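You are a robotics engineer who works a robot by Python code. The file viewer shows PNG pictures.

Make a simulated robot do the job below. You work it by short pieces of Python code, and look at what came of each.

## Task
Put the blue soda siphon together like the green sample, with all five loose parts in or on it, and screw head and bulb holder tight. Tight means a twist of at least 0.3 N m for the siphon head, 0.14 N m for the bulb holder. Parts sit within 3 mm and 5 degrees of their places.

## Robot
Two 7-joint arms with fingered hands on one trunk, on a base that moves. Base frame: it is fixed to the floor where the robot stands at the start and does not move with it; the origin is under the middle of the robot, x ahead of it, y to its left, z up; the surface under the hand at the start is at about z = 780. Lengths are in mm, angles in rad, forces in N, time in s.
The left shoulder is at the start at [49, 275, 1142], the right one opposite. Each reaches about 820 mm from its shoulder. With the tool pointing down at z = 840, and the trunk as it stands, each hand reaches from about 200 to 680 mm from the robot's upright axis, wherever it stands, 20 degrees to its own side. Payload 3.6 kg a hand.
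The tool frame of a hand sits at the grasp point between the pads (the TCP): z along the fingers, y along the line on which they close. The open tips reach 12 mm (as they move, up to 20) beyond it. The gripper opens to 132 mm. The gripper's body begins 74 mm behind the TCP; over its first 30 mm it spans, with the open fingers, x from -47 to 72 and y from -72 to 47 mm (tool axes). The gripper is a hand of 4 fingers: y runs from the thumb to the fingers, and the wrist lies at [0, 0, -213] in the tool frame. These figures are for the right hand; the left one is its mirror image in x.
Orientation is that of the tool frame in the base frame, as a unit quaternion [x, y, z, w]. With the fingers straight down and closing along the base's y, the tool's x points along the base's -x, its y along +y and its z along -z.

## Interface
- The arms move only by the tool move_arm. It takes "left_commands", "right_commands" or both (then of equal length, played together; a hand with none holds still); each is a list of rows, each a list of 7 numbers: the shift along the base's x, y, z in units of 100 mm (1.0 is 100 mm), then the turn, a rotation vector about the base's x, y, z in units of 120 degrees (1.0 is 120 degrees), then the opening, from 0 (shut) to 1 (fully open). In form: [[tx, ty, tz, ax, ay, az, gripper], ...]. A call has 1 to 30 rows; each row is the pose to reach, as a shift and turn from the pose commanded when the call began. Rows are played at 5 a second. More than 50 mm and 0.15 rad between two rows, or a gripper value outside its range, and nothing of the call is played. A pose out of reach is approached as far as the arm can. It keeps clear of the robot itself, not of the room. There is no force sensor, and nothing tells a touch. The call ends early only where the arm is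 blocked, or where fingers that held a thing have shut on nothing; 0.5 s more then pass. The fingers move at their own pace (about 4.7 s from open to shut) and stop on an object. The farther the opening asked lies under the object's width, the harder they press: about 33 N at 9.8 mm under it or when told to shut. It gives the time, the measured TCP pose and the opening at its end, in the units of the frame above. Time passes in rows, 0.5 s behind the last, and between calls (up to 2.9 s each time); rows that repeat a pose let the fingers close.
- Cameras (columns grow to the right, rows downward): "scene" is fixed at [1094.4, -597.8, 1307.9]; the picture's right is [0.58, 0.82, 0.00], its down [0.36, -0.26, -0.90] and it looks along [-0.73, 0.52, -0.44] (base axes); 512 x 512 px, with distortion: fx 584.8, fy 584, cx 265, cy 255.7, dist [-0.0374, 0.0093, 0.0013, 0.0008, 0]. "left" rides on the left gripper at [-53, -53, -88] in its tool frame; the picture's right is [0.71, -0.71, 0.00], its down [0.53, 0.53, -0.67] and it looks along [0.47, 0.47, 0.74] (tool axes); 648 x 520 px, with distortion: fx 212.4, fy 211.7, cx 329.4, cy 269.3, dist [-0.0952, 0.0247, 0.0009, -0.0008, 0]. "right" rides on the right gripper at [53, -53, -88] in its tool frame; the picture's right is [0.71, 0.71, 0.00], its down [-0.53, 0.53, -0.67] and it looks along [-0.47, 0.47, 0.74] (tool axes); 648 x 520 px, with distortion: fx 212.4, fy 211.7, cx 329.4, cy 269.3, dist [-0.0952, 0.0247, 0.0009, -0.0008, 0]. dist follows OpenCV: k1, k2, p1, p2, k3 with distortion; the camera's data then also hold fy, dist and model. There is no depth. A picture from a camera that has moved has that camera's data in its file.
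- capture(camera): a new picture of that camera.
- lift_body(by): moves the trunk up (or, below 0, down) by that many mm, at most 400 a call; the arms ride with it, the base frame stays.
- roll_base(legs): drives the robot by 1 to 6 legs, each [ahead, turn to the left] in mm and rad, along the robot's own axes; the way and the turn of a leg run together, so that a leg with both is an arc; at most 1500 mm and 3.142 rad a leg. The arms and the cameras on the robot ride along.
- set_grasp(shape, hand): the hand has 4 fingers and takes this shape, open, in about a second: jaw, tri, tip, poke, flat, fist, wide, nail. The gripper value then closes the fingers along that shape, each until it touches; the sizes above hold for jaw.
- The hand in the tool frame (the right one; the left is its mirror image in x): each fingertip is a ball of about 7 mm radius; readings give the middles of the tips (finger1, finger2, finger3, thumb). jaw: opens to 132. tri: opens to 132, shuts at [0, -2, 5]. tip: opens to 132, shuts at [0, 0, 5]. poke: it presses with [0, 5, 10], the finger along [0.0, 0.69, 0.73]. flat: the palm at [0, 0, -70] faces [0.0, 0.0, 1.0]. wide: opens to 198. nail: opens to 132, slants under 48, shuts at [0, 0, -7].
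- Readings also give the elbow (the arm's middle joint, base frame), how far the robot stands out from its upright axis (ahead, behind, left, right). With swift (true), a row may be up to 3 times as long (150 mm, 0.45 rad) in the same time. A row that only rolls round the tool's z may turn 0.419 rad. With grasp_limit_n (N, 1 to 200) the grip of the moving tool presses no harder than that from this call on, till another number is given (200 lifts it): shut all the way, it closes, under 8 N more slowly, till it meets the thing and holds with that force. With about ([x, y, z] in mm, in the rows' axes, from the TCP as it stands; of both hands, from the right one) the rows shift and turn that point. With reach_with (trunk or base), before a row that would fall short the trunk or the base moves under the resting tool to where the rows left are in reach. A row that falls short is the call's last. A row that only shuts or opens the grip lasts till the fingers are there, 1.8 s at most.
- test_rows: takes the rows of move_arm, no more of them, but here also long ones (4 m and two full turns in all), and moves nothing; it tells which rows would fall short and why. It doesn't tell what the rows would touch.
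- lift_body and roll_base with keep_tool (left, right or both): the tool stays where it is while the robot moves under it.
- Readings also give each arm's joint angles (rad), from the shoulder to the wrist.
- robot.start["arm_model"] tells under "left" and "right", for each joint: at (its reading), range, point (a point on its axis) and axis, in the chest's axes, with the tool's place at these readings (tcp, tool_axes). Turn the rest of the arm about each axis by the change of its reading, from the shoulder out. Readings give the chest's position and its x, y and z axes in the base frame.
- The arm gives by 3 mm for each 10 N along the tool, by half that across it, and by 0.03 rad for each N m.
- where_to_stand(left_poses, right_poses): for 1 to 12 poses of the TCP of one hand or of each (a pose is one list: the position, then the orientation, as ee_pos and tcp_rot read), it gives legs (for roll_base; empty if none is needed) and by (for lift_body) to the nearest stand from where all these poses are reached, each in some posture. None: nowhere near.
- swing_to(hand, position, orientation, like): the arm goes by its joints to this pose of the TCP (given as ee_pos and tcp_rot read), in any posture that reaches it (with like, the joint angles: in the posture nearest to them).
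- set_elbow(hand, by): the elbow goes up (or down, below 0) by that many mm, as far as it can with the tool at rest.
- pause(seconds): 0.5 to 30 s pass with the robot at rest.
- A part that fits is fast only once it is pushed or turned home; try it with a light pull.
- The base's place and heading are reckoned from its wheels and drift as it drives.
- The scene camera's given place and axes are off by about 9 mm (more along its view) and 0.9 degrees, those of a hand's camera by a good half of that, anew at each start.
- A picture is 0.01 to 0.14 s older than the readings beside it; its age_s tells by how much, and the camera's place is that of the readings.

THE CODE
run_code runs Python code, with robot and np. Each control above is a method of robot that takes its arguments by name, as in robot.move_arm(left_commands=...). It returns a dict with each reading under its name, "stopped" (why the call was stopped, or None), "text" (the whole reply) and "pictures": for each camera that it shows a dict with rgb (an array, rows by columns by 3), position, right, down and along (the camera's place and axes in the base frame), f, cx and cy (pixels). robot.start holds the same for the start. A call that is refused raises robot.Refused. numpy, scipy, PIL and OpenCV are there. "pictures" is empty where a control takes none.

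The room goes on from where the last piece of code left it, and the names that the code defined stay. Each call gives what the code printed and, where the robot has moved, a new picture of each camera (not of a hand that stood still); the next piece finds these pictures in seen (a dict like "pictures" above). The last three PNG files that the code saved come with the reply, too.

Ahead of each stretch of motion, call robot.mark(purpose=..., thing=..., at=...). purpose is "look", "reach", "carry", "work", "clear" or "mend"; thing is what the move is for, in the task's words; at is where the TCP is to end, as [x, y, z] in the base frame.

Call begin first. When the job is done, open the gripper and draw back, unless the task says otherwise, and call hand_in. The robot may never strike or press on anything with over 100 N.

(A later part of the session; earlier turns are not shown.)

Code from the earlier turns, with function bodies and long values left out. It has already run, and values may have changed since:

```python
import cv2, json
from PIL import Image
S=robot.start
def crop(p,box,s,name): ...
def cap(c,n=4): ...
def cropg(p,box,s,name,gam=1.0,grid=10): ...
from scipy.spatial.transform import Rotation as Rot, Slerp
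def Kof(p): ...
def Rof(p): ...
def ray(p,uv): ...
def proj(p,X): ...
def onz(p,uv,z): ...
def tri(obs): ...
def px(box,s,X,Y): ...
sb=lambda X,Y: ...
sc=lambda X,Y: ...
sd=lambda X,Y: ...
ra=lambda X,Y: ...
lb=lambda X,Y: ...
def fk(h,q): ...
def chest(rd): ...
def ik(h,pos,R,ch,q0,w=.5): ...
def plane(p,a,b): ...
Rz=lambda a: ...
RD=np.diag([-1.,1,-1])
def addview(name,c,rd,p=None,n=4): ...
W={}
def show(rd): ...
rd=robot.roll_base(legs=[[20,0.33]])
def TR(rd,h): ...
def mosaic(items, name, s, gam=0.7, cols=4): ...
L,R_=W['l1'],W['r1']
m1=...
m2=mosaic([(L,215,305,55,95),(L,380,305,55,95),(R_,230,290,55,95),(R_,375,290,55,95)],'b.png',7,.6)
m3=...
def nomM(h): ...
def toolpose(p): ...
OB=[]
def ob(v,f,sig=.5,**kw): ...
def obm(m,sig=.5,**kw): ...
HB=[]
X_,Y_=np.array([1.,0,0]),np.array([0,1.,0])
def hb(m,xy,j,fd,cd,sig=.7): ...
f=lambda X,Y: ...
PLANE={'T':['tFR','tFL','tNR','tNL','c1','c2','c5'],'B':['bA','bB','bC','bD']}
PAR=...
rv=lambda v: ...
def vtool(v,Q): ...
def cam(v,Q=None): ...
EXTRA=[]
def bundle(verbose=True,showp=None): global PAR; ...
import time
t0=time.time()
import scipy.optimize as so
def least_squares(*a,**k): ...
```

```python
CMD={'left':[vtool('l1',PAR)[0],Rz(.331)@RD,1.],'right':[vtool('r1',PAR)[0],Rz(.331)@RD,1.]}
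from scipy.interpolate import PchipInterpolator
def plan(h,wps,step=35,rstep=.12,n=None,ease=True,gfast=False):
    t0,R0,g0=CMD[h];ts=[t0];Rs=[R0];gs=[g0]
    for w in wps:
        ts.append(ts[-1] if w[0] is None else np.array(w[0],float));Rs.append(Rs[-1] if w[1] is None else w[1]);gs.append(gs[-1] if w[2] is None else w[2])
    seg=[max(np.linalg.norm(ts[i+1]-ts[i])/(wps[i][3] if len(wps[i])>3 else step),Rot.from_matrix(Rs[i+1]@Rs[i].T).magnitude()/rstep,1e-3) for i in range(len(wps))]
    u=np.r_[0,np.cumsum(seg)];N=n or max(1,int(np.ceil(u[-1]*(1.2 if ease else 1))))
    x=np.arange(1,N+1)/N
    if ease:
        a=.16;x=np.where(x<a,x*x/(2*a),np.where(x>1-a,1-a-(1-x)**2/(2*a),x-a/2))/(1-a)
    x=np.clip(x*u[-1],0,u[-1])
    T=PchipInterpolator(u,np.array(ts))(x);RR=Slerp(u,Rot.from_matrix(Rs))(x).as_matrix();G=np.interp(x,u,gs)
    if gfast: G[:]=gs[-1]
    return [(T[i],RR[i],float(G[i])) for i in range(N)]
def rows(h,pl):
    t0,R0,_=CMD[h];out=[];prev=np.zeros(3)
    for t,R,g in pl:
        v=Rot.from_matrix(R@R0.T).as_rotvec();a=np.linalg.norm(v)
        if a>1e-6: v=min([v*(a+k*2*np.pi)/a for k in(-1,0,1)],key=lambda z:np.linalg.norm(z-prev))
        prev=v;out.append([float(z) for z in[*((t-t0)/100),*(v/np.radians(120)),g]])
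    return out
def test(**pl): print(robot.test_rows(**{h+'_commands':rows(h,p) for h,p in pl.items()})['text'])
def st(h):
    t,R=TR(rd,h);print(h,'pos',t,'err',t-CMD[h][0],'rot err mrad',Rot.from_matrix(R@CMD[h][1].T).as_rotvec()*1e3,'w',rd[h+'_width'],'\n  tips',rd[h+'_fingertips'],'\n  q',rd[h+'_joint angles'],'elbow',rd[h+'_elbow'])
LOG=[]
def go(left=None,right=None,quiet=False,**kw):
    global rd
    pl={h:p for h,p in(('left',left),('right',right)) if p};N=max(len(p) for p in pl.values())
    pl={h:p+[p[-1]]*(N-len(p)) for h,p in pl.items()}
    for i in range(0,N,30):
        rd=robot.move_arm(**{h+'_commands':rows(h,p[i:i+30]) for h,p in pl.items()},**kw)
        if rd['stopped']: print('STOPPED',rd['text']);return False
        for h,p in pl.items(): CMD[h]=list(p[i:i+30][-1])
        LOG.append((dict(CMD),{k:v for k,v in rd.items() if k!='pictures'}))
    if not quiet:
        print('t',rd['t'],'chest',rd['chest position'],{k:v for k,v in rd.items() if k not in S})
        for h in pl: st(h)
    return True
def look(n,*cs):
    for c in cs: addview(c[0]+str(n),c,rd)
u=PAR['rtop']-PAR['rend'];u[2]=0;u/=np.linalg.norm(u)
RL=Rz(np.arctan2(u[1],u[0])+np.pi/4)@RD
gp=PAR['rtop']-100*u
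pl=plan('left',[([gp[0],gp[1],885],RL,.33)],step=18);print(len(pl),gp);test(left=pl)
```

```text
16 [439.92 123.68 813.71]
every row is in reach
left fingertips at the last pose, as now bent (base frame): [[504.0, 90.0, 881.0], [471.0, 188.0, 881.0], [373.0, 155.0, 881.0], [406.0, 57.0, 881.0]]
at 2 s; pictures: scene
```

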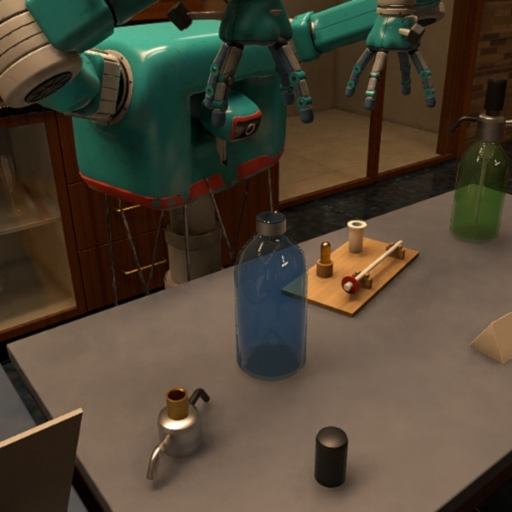

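```python
robot.mark(purpose='reach',thing='riser tube',at=[440,124,816])
go(left=pl);look(2,'left','scene')
def overlay(v,pts,box,s,name,gam=.8,curves=()):
    p=cam(v);a=(255*(p['rgb']/255.)**gam).astype(np.uint8)
    im=Image.fromarray(a).crop(box);im=np.array(im.resize((int(im.width*s),int(im.height*s)),Image.BICUBIC))
    g=lambda X:((proj(p,X)+.5-box[:2])*s)
    for X in pts:
        q=g(X)[0]
        if np.abs(q).max()<1e4: cv2.drawMarker(im,(int(q[0]),int(q[1])),(0,255,0),cv2.MARKER_CROSS,9,1)
    for c in curves:
        for q in g(c):
            if np.abs(q).max()<1e4: cv2.circle(im,(int(q[0]),int(q[1])),1,(0,255,255),-1)
    Image.fromarray(im).save(name)
    return lambda X,Y:px(box,s,X,Y)
fa=overlay('l2',[PAR[k] for k in('bA','bB','bC','bD','sleeve','bulb','rtop','rend')],(200,0,520,400),3.5,'a.png')
```

```text
t 6.2 chest [29.1, -9.7, 1116.3] {"left joints allow a turn about the tool's z of": [1.92, -4.014]}
left pos [439.1 123.3 885.2] err [-0.82 -0.38  0.2 ] rot err mrad [ 1.95 -0.45  2.3 ] w 44.0 
  tips [[-27.6, -0.6, 5.1], [0.2, 27.8, 5.8], [28.6, -0.1, 5.2], [0.1, -28.1, 5.3]] 
  q [1.553, 0.375, -1.339, 1.484, -1.6, 1.497, -0.949] elbow [278.9, 361.4, 1120.5]
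at 6 s; pictures: scene, left, a.png
```

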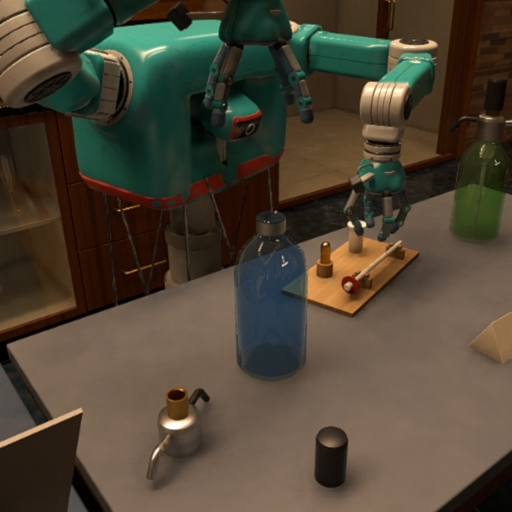

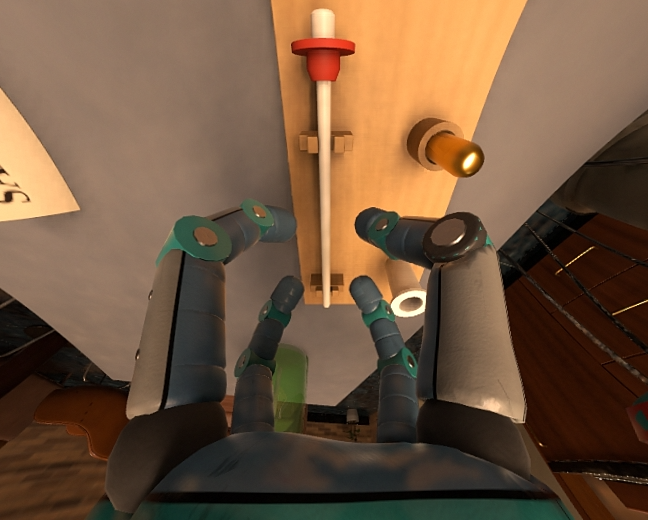

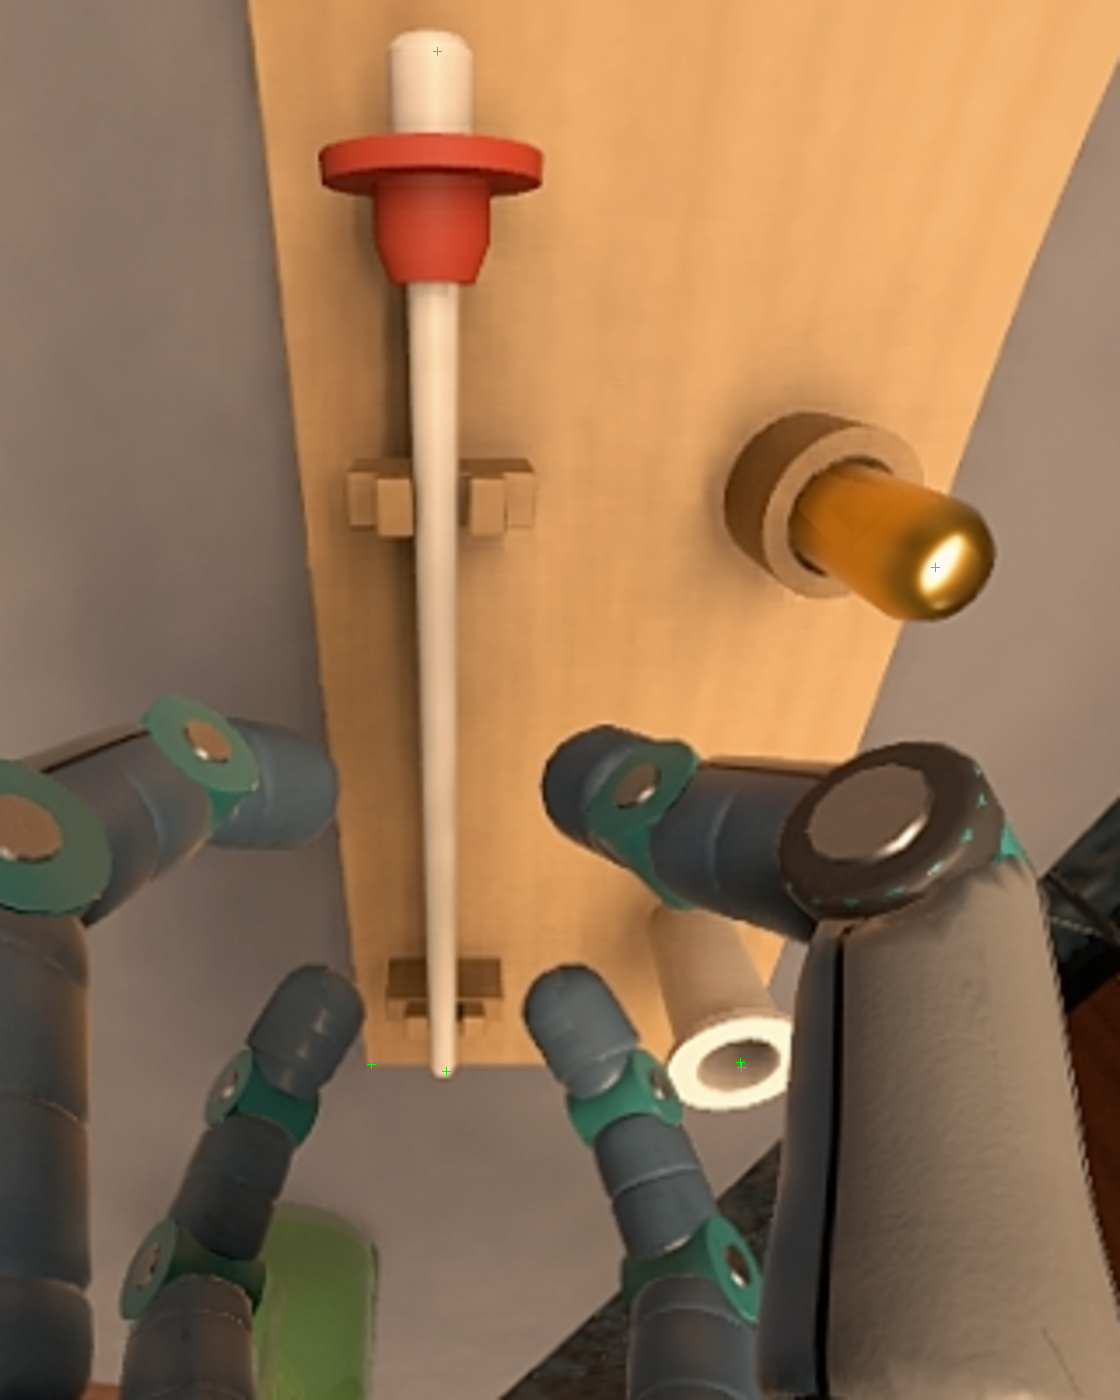

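```python
ob('l2',fa,.7,rtop=(431,48),rend=(442,1072),bulb=(937,560),sleeve=(738,1063),bC=(367,1066))
OB.append(('l2','c2',(80,210),.8))
bundle(showp=['scene','left','right','zz','rtop','rend','sleeve','bulb','neck'])
c=cam('l2');z=PAR['rtop'][2]
u=PAR['rtop']-PAR['rend'];u[2]=0;u/=np.linalg.norm(u);n_=np.cross(u,[0,0,1])
for k,xy in dict(stubL=(391,90),stubR=(472,90),flL=(319,152),flL2=(321,177),flR=(543,158),plL=(374,225),plR=(490,225),pl2L=(391,280),pl2R=(474,280),tL=(411,400),tR=(458,400),cr=(440,490),cr2=(440,540)).items():
    X=onz(c,fa(*xy),z)-PAR['rtop'];print(k,round(X@u,1),round(X@n_,1))
def circ(c,r,n=60,ax=None):
    a=np.linspace(0,2*np.pi,n,endpoint=False);P=np.stack([np.cos(a),np.sin(a),0*a],1)*r
    return np.array(c)+(P if ax is None else P@ax.T)
at=lambda P,z:np.array([P[0],P[1],z])
sl,nk,bu=PAR['sleeve'],PAR['neck'],PAR['bulb'];zb=PAR['zz'][1];zt=PAR['zz'][0]
cv=[circ(sl,17.5),circ(sl,9),circ(at(sl,zb),12.5),circ(at(bu,zb),15),circ(at(bu,zb+26),15),circ(at(bu,zb+26),9),circ(bu,9)]
overlay('l2',[],(370,100,500,330),6,'a.png',.8,cv)
overlay('s2',[],(225,200,385,385),7,'b.png',.7,cv+[circ(nk,19.5),circ(at(nk,nk[2]-17),19.5),circ(at(nk,zt),50,120),circ(at(nk,zt+160),50,120)])
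```

```text
cost 106.44108922217752 dof 153
 res l0 rtop [-0.58  1.05]
 res r0 rtop [-1.09 -0.48]
scene [-11.28  17.3  -13.16  -1.82   9.77  10.71] +- [2.26 1.55 1.6  1.93 1.92 1.52]
left [5.33 3.37 7.53 8.27 3.24 1.91] +- [0.33 0.31 0.54 1.96 1.99 1.44]
right [ 0.47  1.39 -3.29 -4.91 -1.07  6.71] +- [0.35 0.3  0.59 1.51 1.73 1.93]
zz [779.6  787.05] +- [1.09 0.93]
rend [402.01 237.76 813.55] +- [0.79 1.12 1.28]
rtop [472.67  28.86 813.84] +- [0.58 0.64 1.  ]
bulb [381.16  59.09 846.12] +- [0.67 0.62 1.01]
sleeve [343.41 173.48 845.64] +- [0.9  0.91 1.18]
neck [ 525.28 -168.43 1006.31] +- [0.81 0.79 0.86]
stubL -3.9 -5.7
stubR -3.9 5.7
flL -10.1 -16.6
flL2 -12.7 -16.6
flR -10.6 16.2
plL -18.2 -9.1
plR -18.2 8.6
pl2L -24.9 -6.8
pl2R -24.9 6.3
tL -41.4 -4.2
tR -41.4 3.8
cr -55.5 0.6
cr2 -64.0 0.5
at 6 s; pictures: a.png, b.png
```

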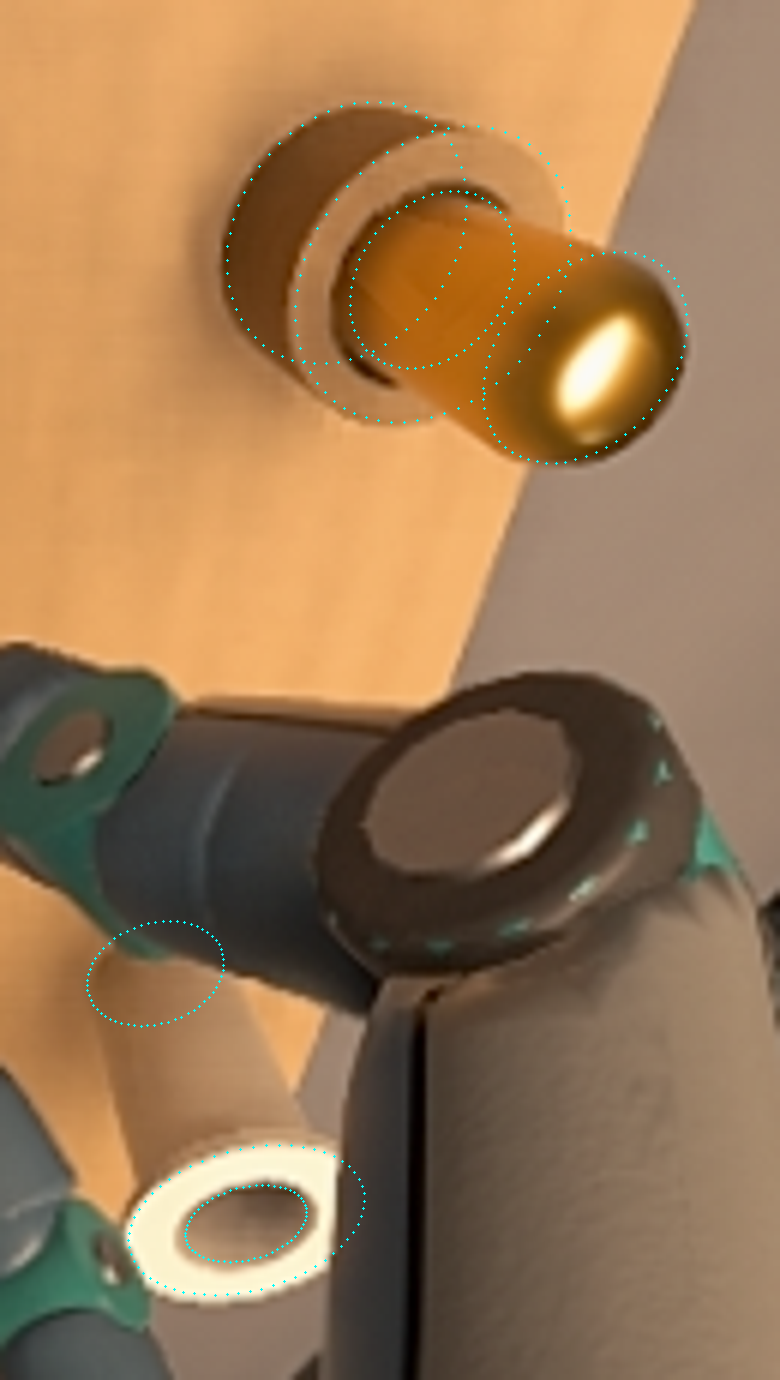

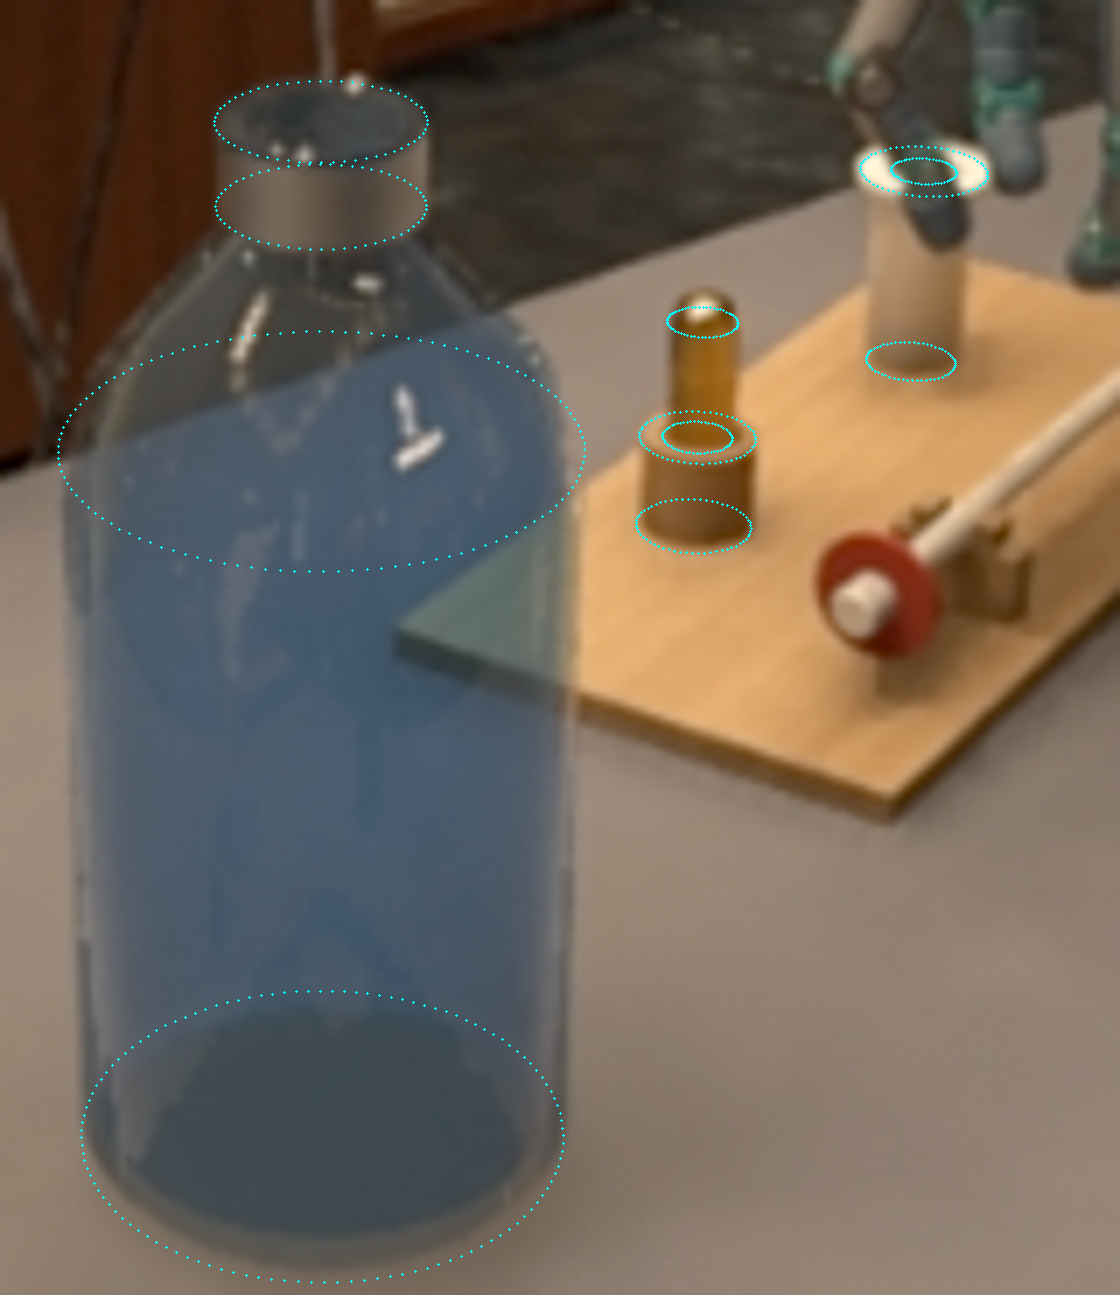

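```python
gp=PAR['rtop']-98*u;gp[2]=818.2;print(gp)
go(left=plan('left',[(gp,None,.27)],step=16),quiet=True)
go(left=plan('left',[(None,None,0.)],n=2,gfast=True),grasp_limit_n=12)
look(3,'left')
fa=overlay('l3',[PAR[k] for k in('bA','bB','bC','bD','sleeve','bulb','rtop','rend')],(200,0,520,400),3,'a.png')
```

```text
[441.27 121.69 818.2 ]
t 9.9 chest [29.1, -9.7, 1116.3] {"left joints allow a turn about the tool's z of": [1.92, -4.014]}
left pos [440.6 120.4 820.2] err [-0.67 -1.29  2.  ] rot err mrad [2.4  1.49 2.3 ] w 2.1 
  tips [[-7.3, -0.1, 6.1], [0.5, 8.8, 5.5], [8.5, 0.2, 6.0], [-0.4, -8.3, 6.1]] 
  q [1.461, 0.314, -1.419, 1.412, -1.689, 1.401, -0.97] elbow [274.4, 354.2, 1084.4]
at 10 s; pictures: scene, left, a.png
```

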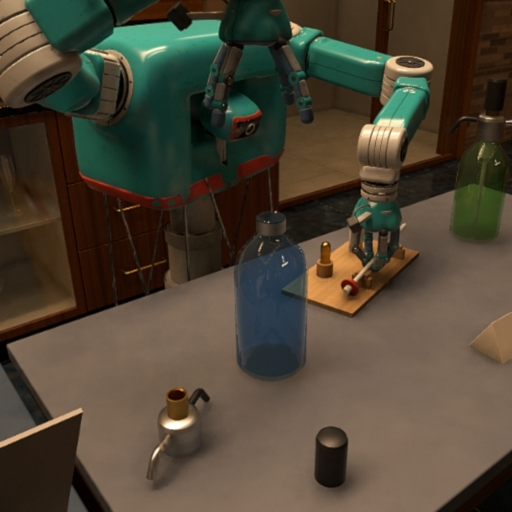

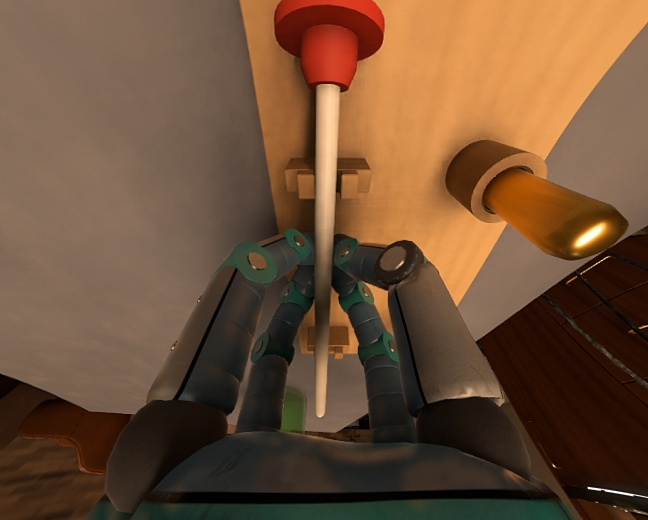

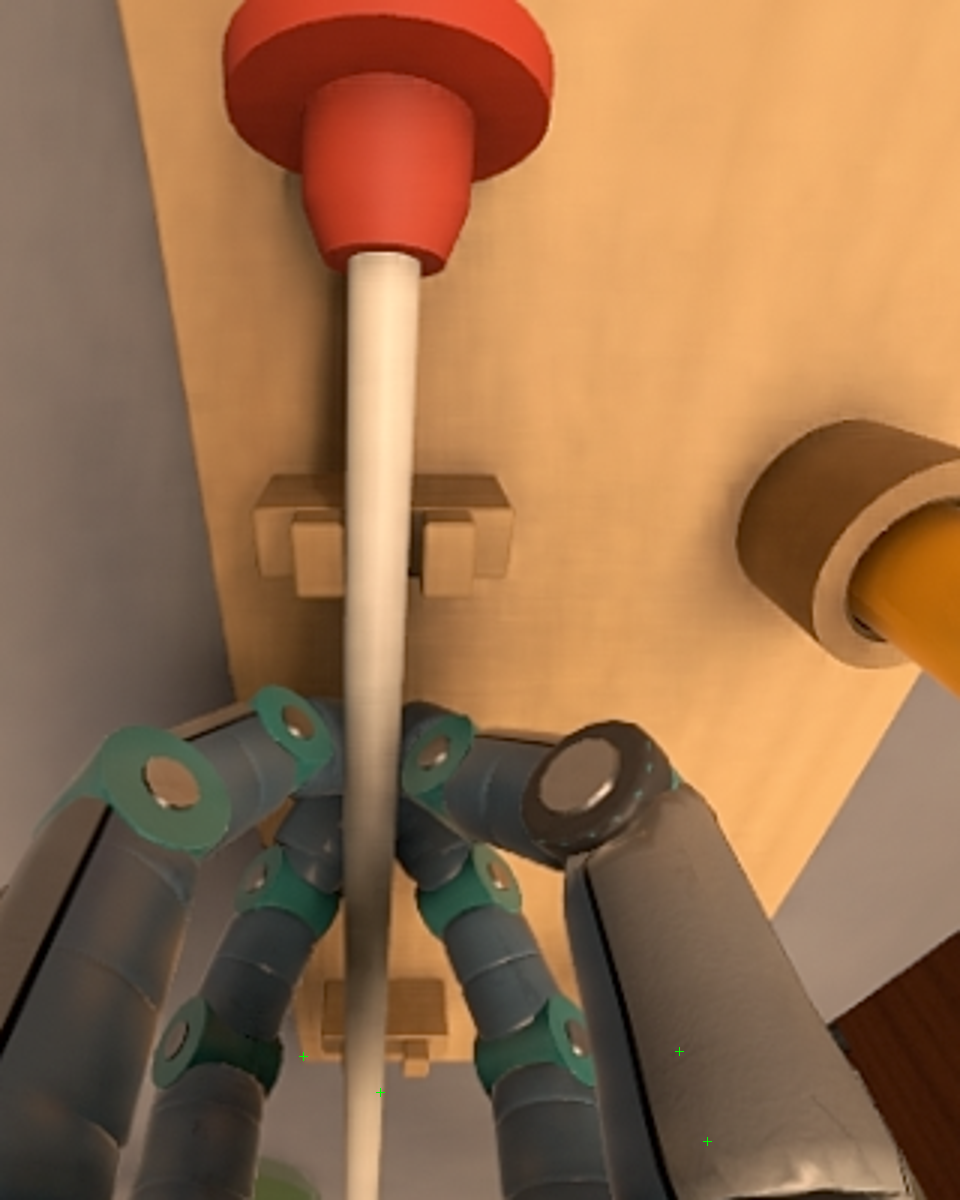

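```python
look(3,'scene')
f2=lambda X,Y:px((200,0),3.5,X,Y)
for k,a,b in[('cradle top L',(347,473),(253,511)),('cradle top R',(537,473),(514,509)),('cradle L2',(350,527),(259,576)),('cradle R2',(534,526),(505,577)),('base L',(354,459),(272,476)),('base R',(529,459),(497,476)),('peg L',(380,536),(298,597)),('peg R',(504,535),(470,596))]:
    print(k,*tri([(cam('l2'),f2(*a)),(cam('l3'),fa(*b))]))
print(vtool('l2',PAR)[0],vtool('l3',PAR)[0],LOG[-2][1]['left_ee_pos'],LOG[-2][1]['left_fingertips'])
overlay('s3',[PAR['rtop'],PAR['rend']],(325,190,430,310),9,'a.png',.7)
overlay('l3',[],(250,200,400,430),5,'b.png',.6)
```

```text
cradle top L [471.15  84.57 809.49] [0.1 0.1]
cradle top R [438.15  72.98 810.44] [0.33 0.33]
cradle L2 [468.44  93.57 808.94] [0.02 0.02]
cradle R2 [435.45  81.6  811.33] [0.16 0.16]
base L [471.76  85.37 787.51] [0.33 0.33]
base R [438.24  72.82 793.51] [0.38 0.38]
peg L [462.35  91.64 816.33] [0.1 0.1]
peg R [440.86  83.71 817.71] [0.36 0.36]
[439.21 123.41 885.23] [441.12 120.37 819.48] [440.6, 120.3, 820.1] [[-24.6, 1.0, 5.2], [-0.3, 25.3, 5.2], [25.6, 0.2, 5.0], [-0.1, -23.5, 4.9]]
at 10 s; pictures: a.png, b.png
```

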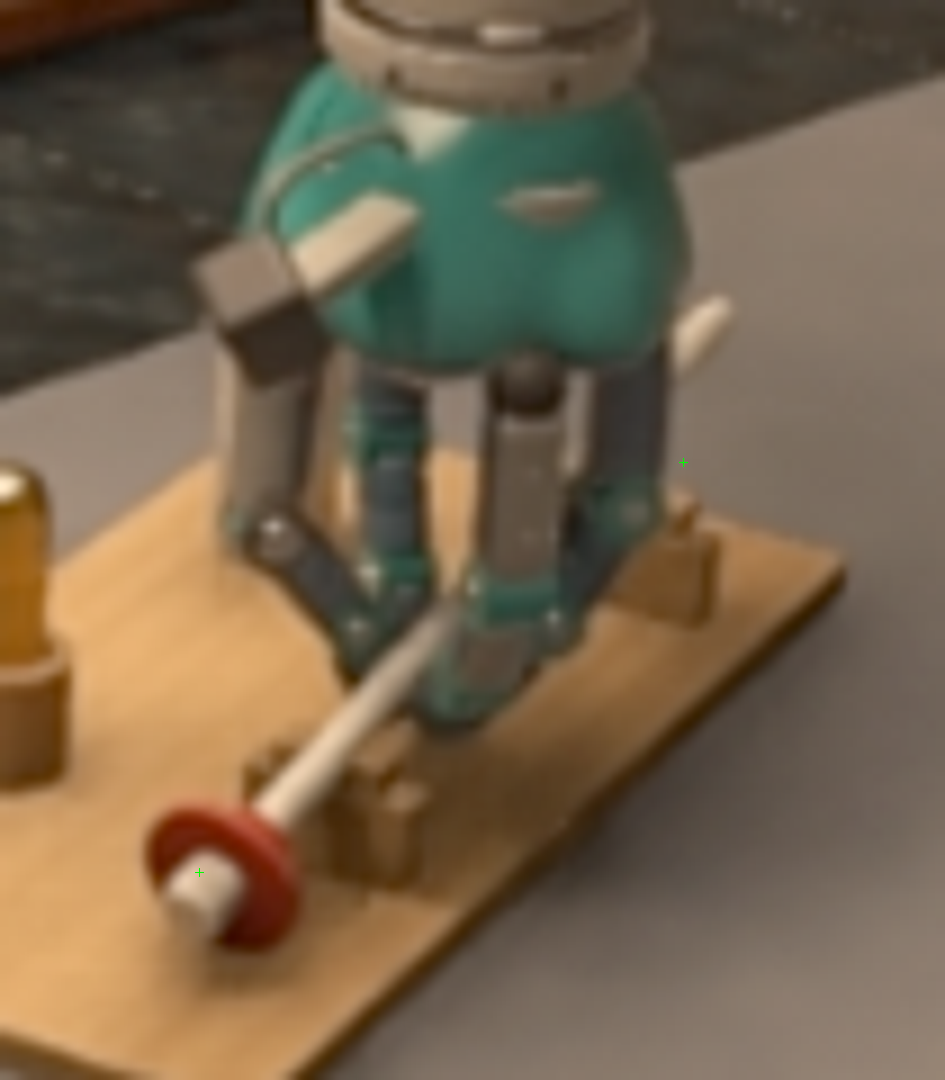

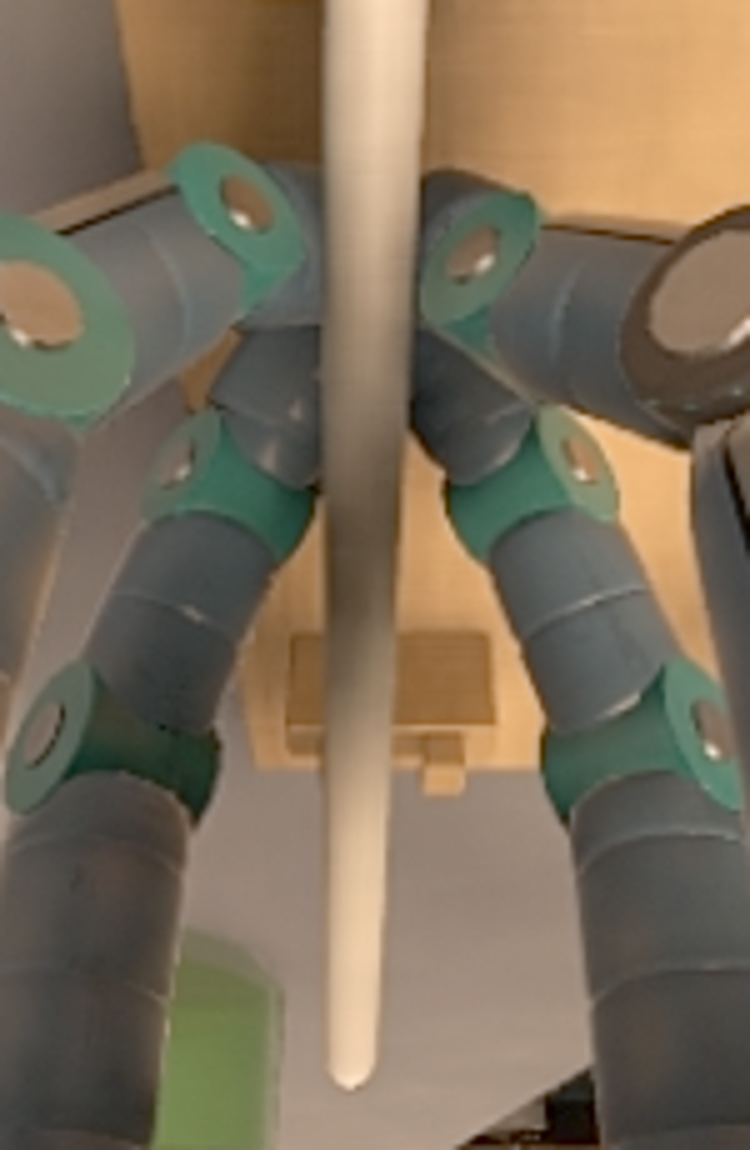

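```python
fs=lambda X,Y:px((325,190),9,X,Y); fb=lambda X,Y:px((250,200),5,X,Y)
def loc(X): d=X-PAR['rtop'];return np.array([d@u,d@n_,X[2]])
E,e=tri([(cam('s3'),fs(716,312)),(cam('l3'),fb(352,1078))]);print(loc(E),e,n_)
F,e=tri([(cam('s3'),fs(228,872)),(cam('l3'),fa(388,92))]);print(loc(F),e)
print('far cradle',loc(onz(cam('l3'),fb(391,728),810)),'near',loc(onz(cam('l3'),fa(384,512),810)),'tcp',loc(vtool('l3',PAR)[0]))
for xy in[(342,560),(425,560),(294,560),(472,560)]: print(loc(onz(cam('l3'),fa(*xy),817)))
```

```text
[-213.17   -5.59  855.37] [2.22 2.22] [-0.95 -0.32  0.  ]
[-12.56   1.25 807.81] [0.76 0.76]
far cradle [-192.2     1.26  810.  ] near [-53.4    1.42 810.  ] tcp [-96.8    0.57 819.48]
[-57.48  -4.01 817.  ]
[-57.46   6.75 817.  ]
[-57.45 -10.24 817.  ]
[-57.4   12.86 817.  ]
at 10 s; pictures: none, as the robot has not moved
```

```python
g1=CMD['left'][0]+1.0*n_; g2=g1+6*u+[0,0,2.6]
robot.mark(purpose='mend',thing='riser tube',at=[float(x) for x in g2])
go(left=[(g1,RL,.04),(g1,RL,.08),(g1,RL,.12),(g1,RL,.15),(g1,RL,.19),((g1+g2)/2,RL,.19),(g2,RL,.19)])
look(4,'left','scene');print(loc(vtool('l4',PAR)[0]))
overlay('s4',[PAR['rtop'],PAR['rend']],(325,190,430,310),9,'a.png',.7)
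def tipsW(v):
    t,R=vtool(v,PAR);return [t+R@np.array(x) for x in W[v]['rd'][W[v]['cam']+'_fingertips']]
overlay('l4',tipsW('l4')+[PAR['rend']],(250,150,400,400),5,'b.png',.6)
```

```text
t 12.7 chest [29.1, -9.8, 1116.3] {"left joints allow a turn about the tool's z of": [1.92, -4.014]}
left pos [441.7 113.6 821.9] err [-0.55 -2.09  1.1 ] rot err mrad [2.4  1.49 2.3 ] w 24.5 
  tips [[-18.9, -0.3, 5.0], [0.2, 18.9, 5.5], [18.6, -0.2, 4.7], [0.0, -18.4, 4.9]] 
  q [1.47, 0.298, -1.414, 1.398, -1.684, 1.405, -0.97] elbow [277.0, 344.1, 1087.8]
[-90.12   0.95 821.86]
at 13 s; pictures: scene, left, a.png, b.png
```

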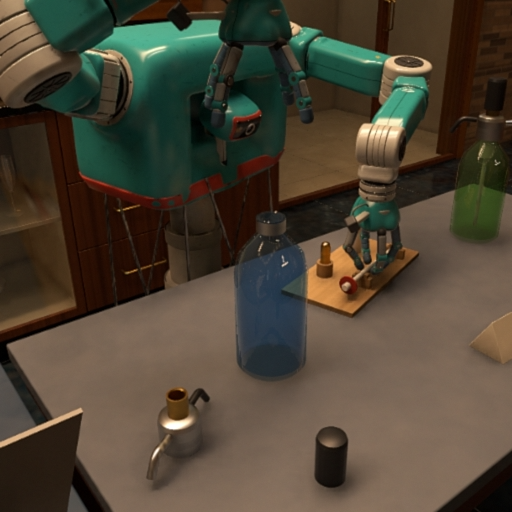

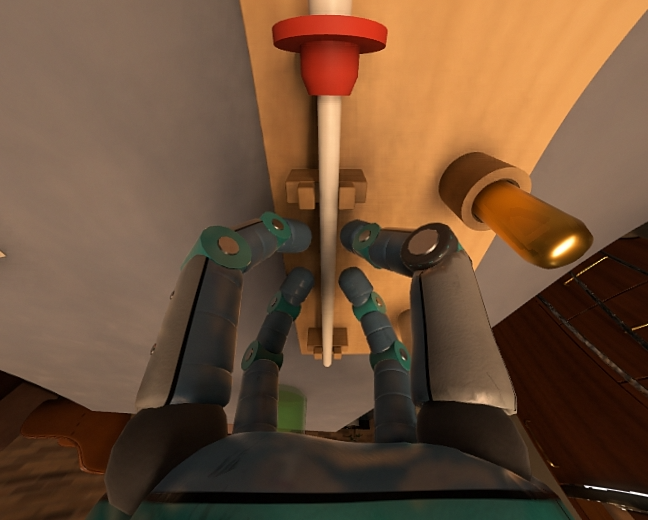

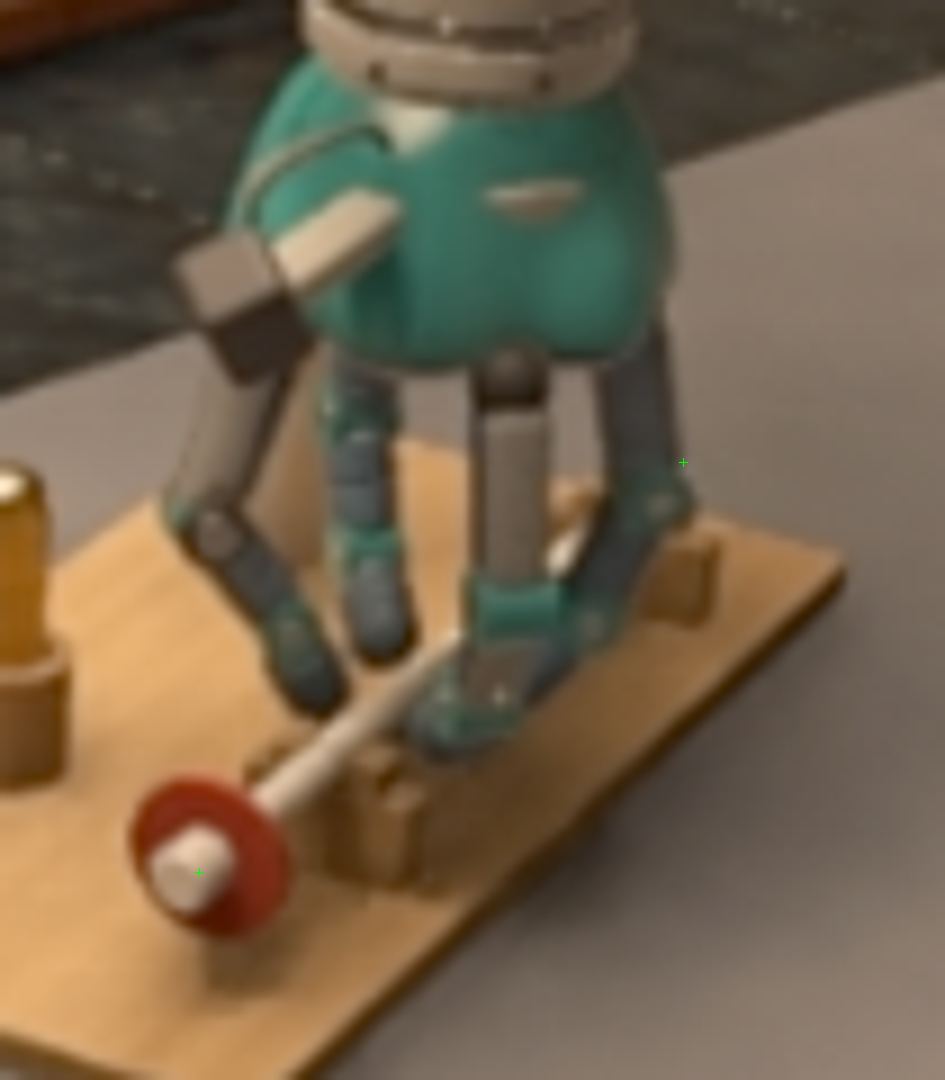

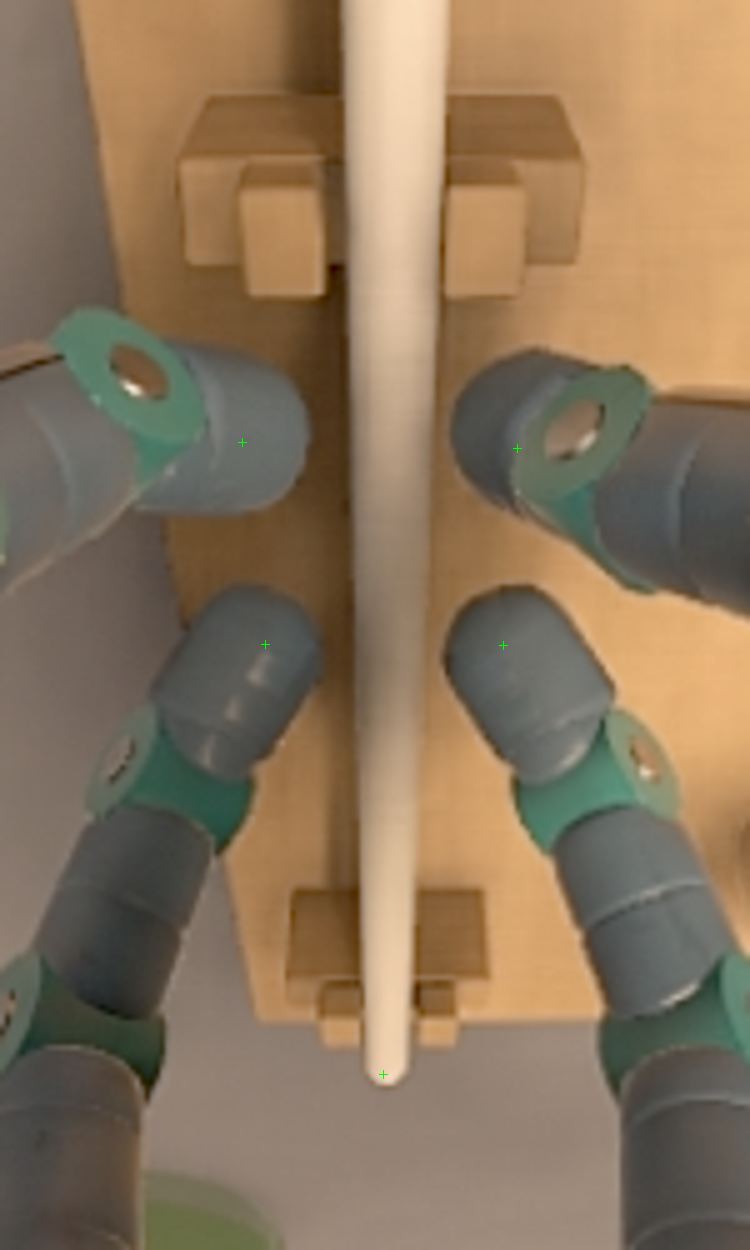

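```python
g3=CMD['left'][0]+1.1*n_+[0,0,-.7]
robot.mark(purpose='reach',thing='riser tube',at=[float(x) for x in g3])
go(left=[(g3,RL,.19),(g3,RL,0.)],grasp_limit_n=4)
look(5,'left');print(loc(vtool('l5',PAR)[0]))
overlay('l5',tipsW('l5')+[PAR['rend']],(250,150,400,400),5,'b.png',.6)
```

```text
t 14.0 chest [29.1, -9.7, 1116.3] {"left joints allow a turn about the tool's z of": [1.92, -4.014]}
left pos [440.6 114.1 821.9] err [-0.6  -1.23  1.8 ] rot err mrad [ 1.95 -0.45  2.3 ] w 8.5 
  tips [[-11.7, 0.4, 5.8], [0.3, 11.9, 6.2], [11.3, 0.5, 4.8], [0.1, -11.6, 6.1]] 
  q [1.468, 0.3, -1.415, 1.407, -1.686, 1.405, -0.963] elbow [275.5, 344.4, 1086.4]
[-90.62   2.02 820.93]
at 14 s; pictures: scene, left, b.png
```

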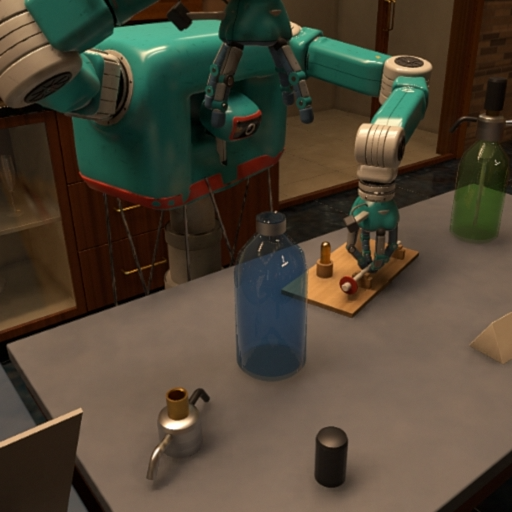

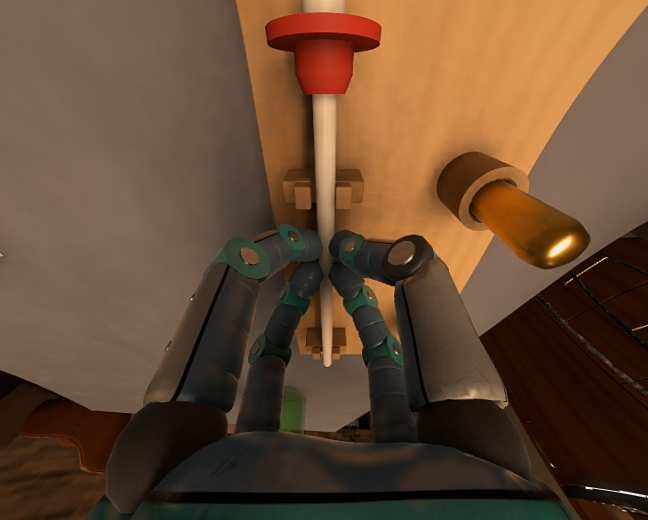

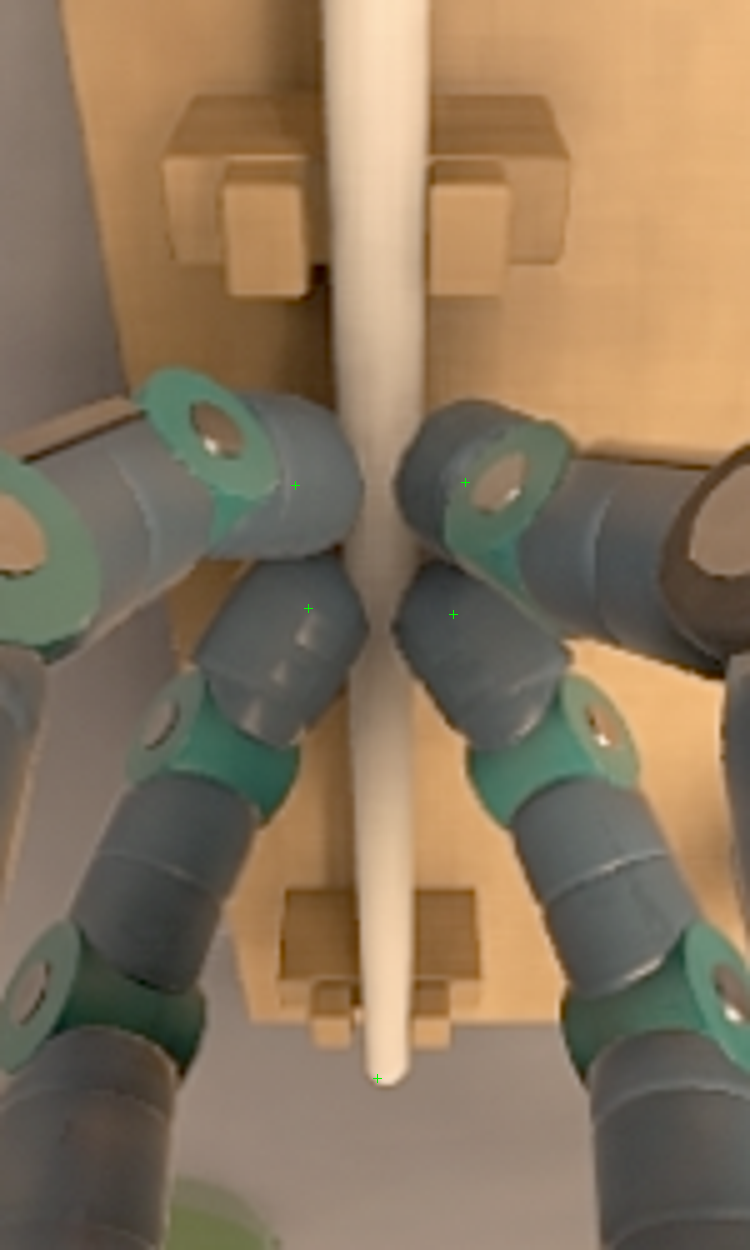

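```python
look(6,'left')
overlay('l6',tipsW('l6')+[PAR['rend']],(250,150,400,400),5,'b.png',.6)
print(W['l6']['age_s'],robot.test_rows(left_commands=[[0,0,0,0,0,0,0]])['text'])
```

```text
0.019 every row is in reach
left fingertips at the last pose, as now bent (base frame): [[451.0, 109.0, 815.0], [445.0, 125.0, 815.0], [430.0, 119.0, 816.0], [435.0, 105.0, 815.0]]
at 14 s; pictures: scene, b.png
```

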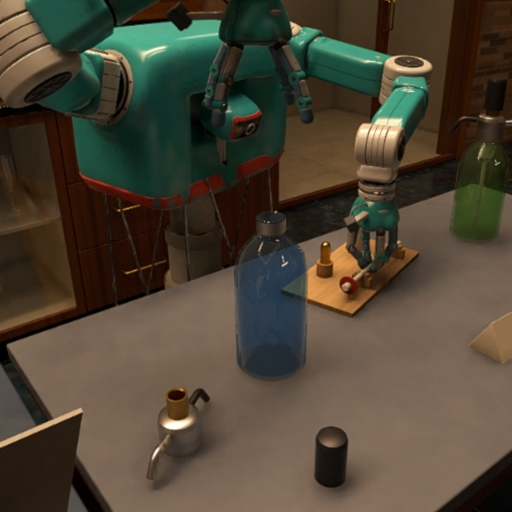

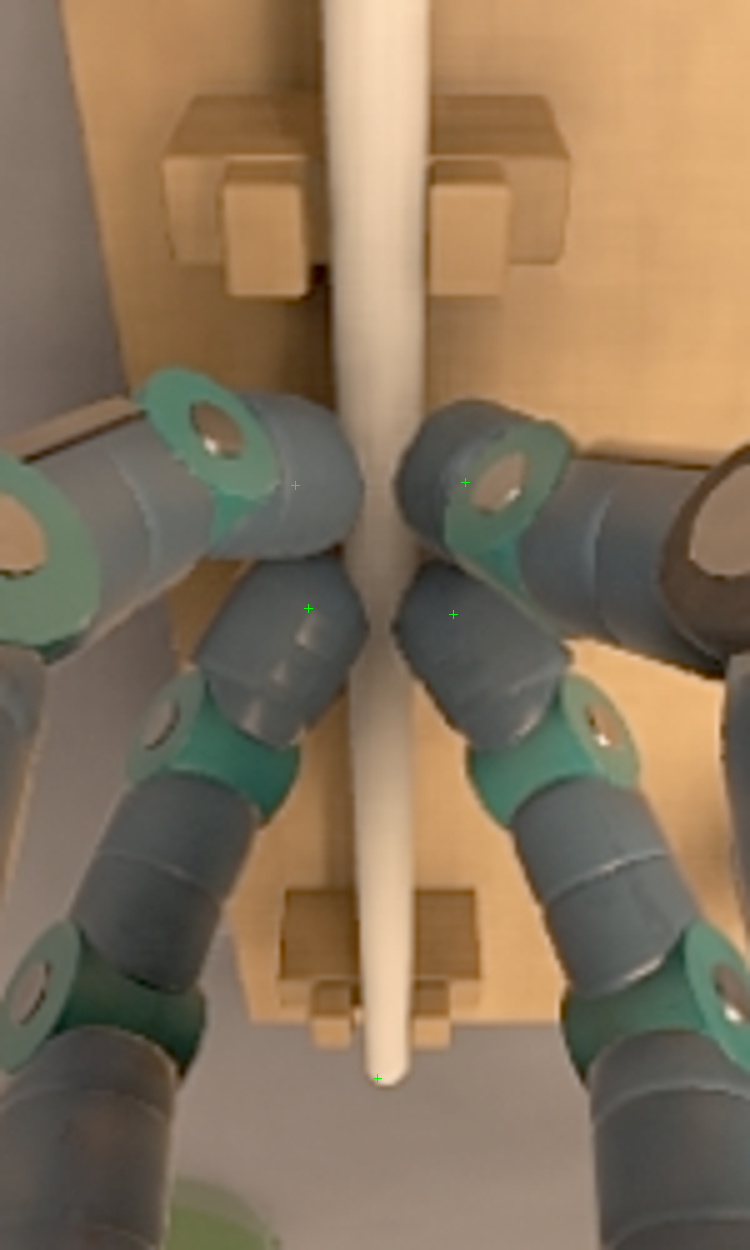

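```python
robot.mark(purpose='carry',thing='riser tube',at=[440,114,829])
go(left=[(g3+[0,0,4],RL,0.),(g3+[0,0,8],RL,0.)])
look(7,'left','scene');print(loc(vtool('l7',PAR)[0]))
overlay('l7',tipsW('l7')+[PAR['rend']],(250,150,400,400),5,'b.png',.6)
overlay('s7',[PAR['rtop'],PAR['rend']],(325,190,430,310),9,'a.png',.7)
```

```text
t 14.7 chest [28.9, -9.7, 1116.3] {"left joints allow a turn about the tool's z of": [1.92, -4.014]}
left pos [437.9 113.6 829.6] err [-3.3  -1.73  1.5 ] rot err mrad [2.4  1.49 2.3 ] w 9.0 
  tips [[-11.6, 0.2, 4.5], [0.5, 10.9, 5.8], [11.3, 0.5, 4.8], [0.1, -11.6, 6.1]] 
  q [1.48, 0.309, -1.407, 1.421, -1.676, 1.417, -0.956] elbow [274.6, 353.0, 1095.7]
[-91.09   3.76 828.93]
at 15 s; pictures: scene, left, b.png, a.png
```

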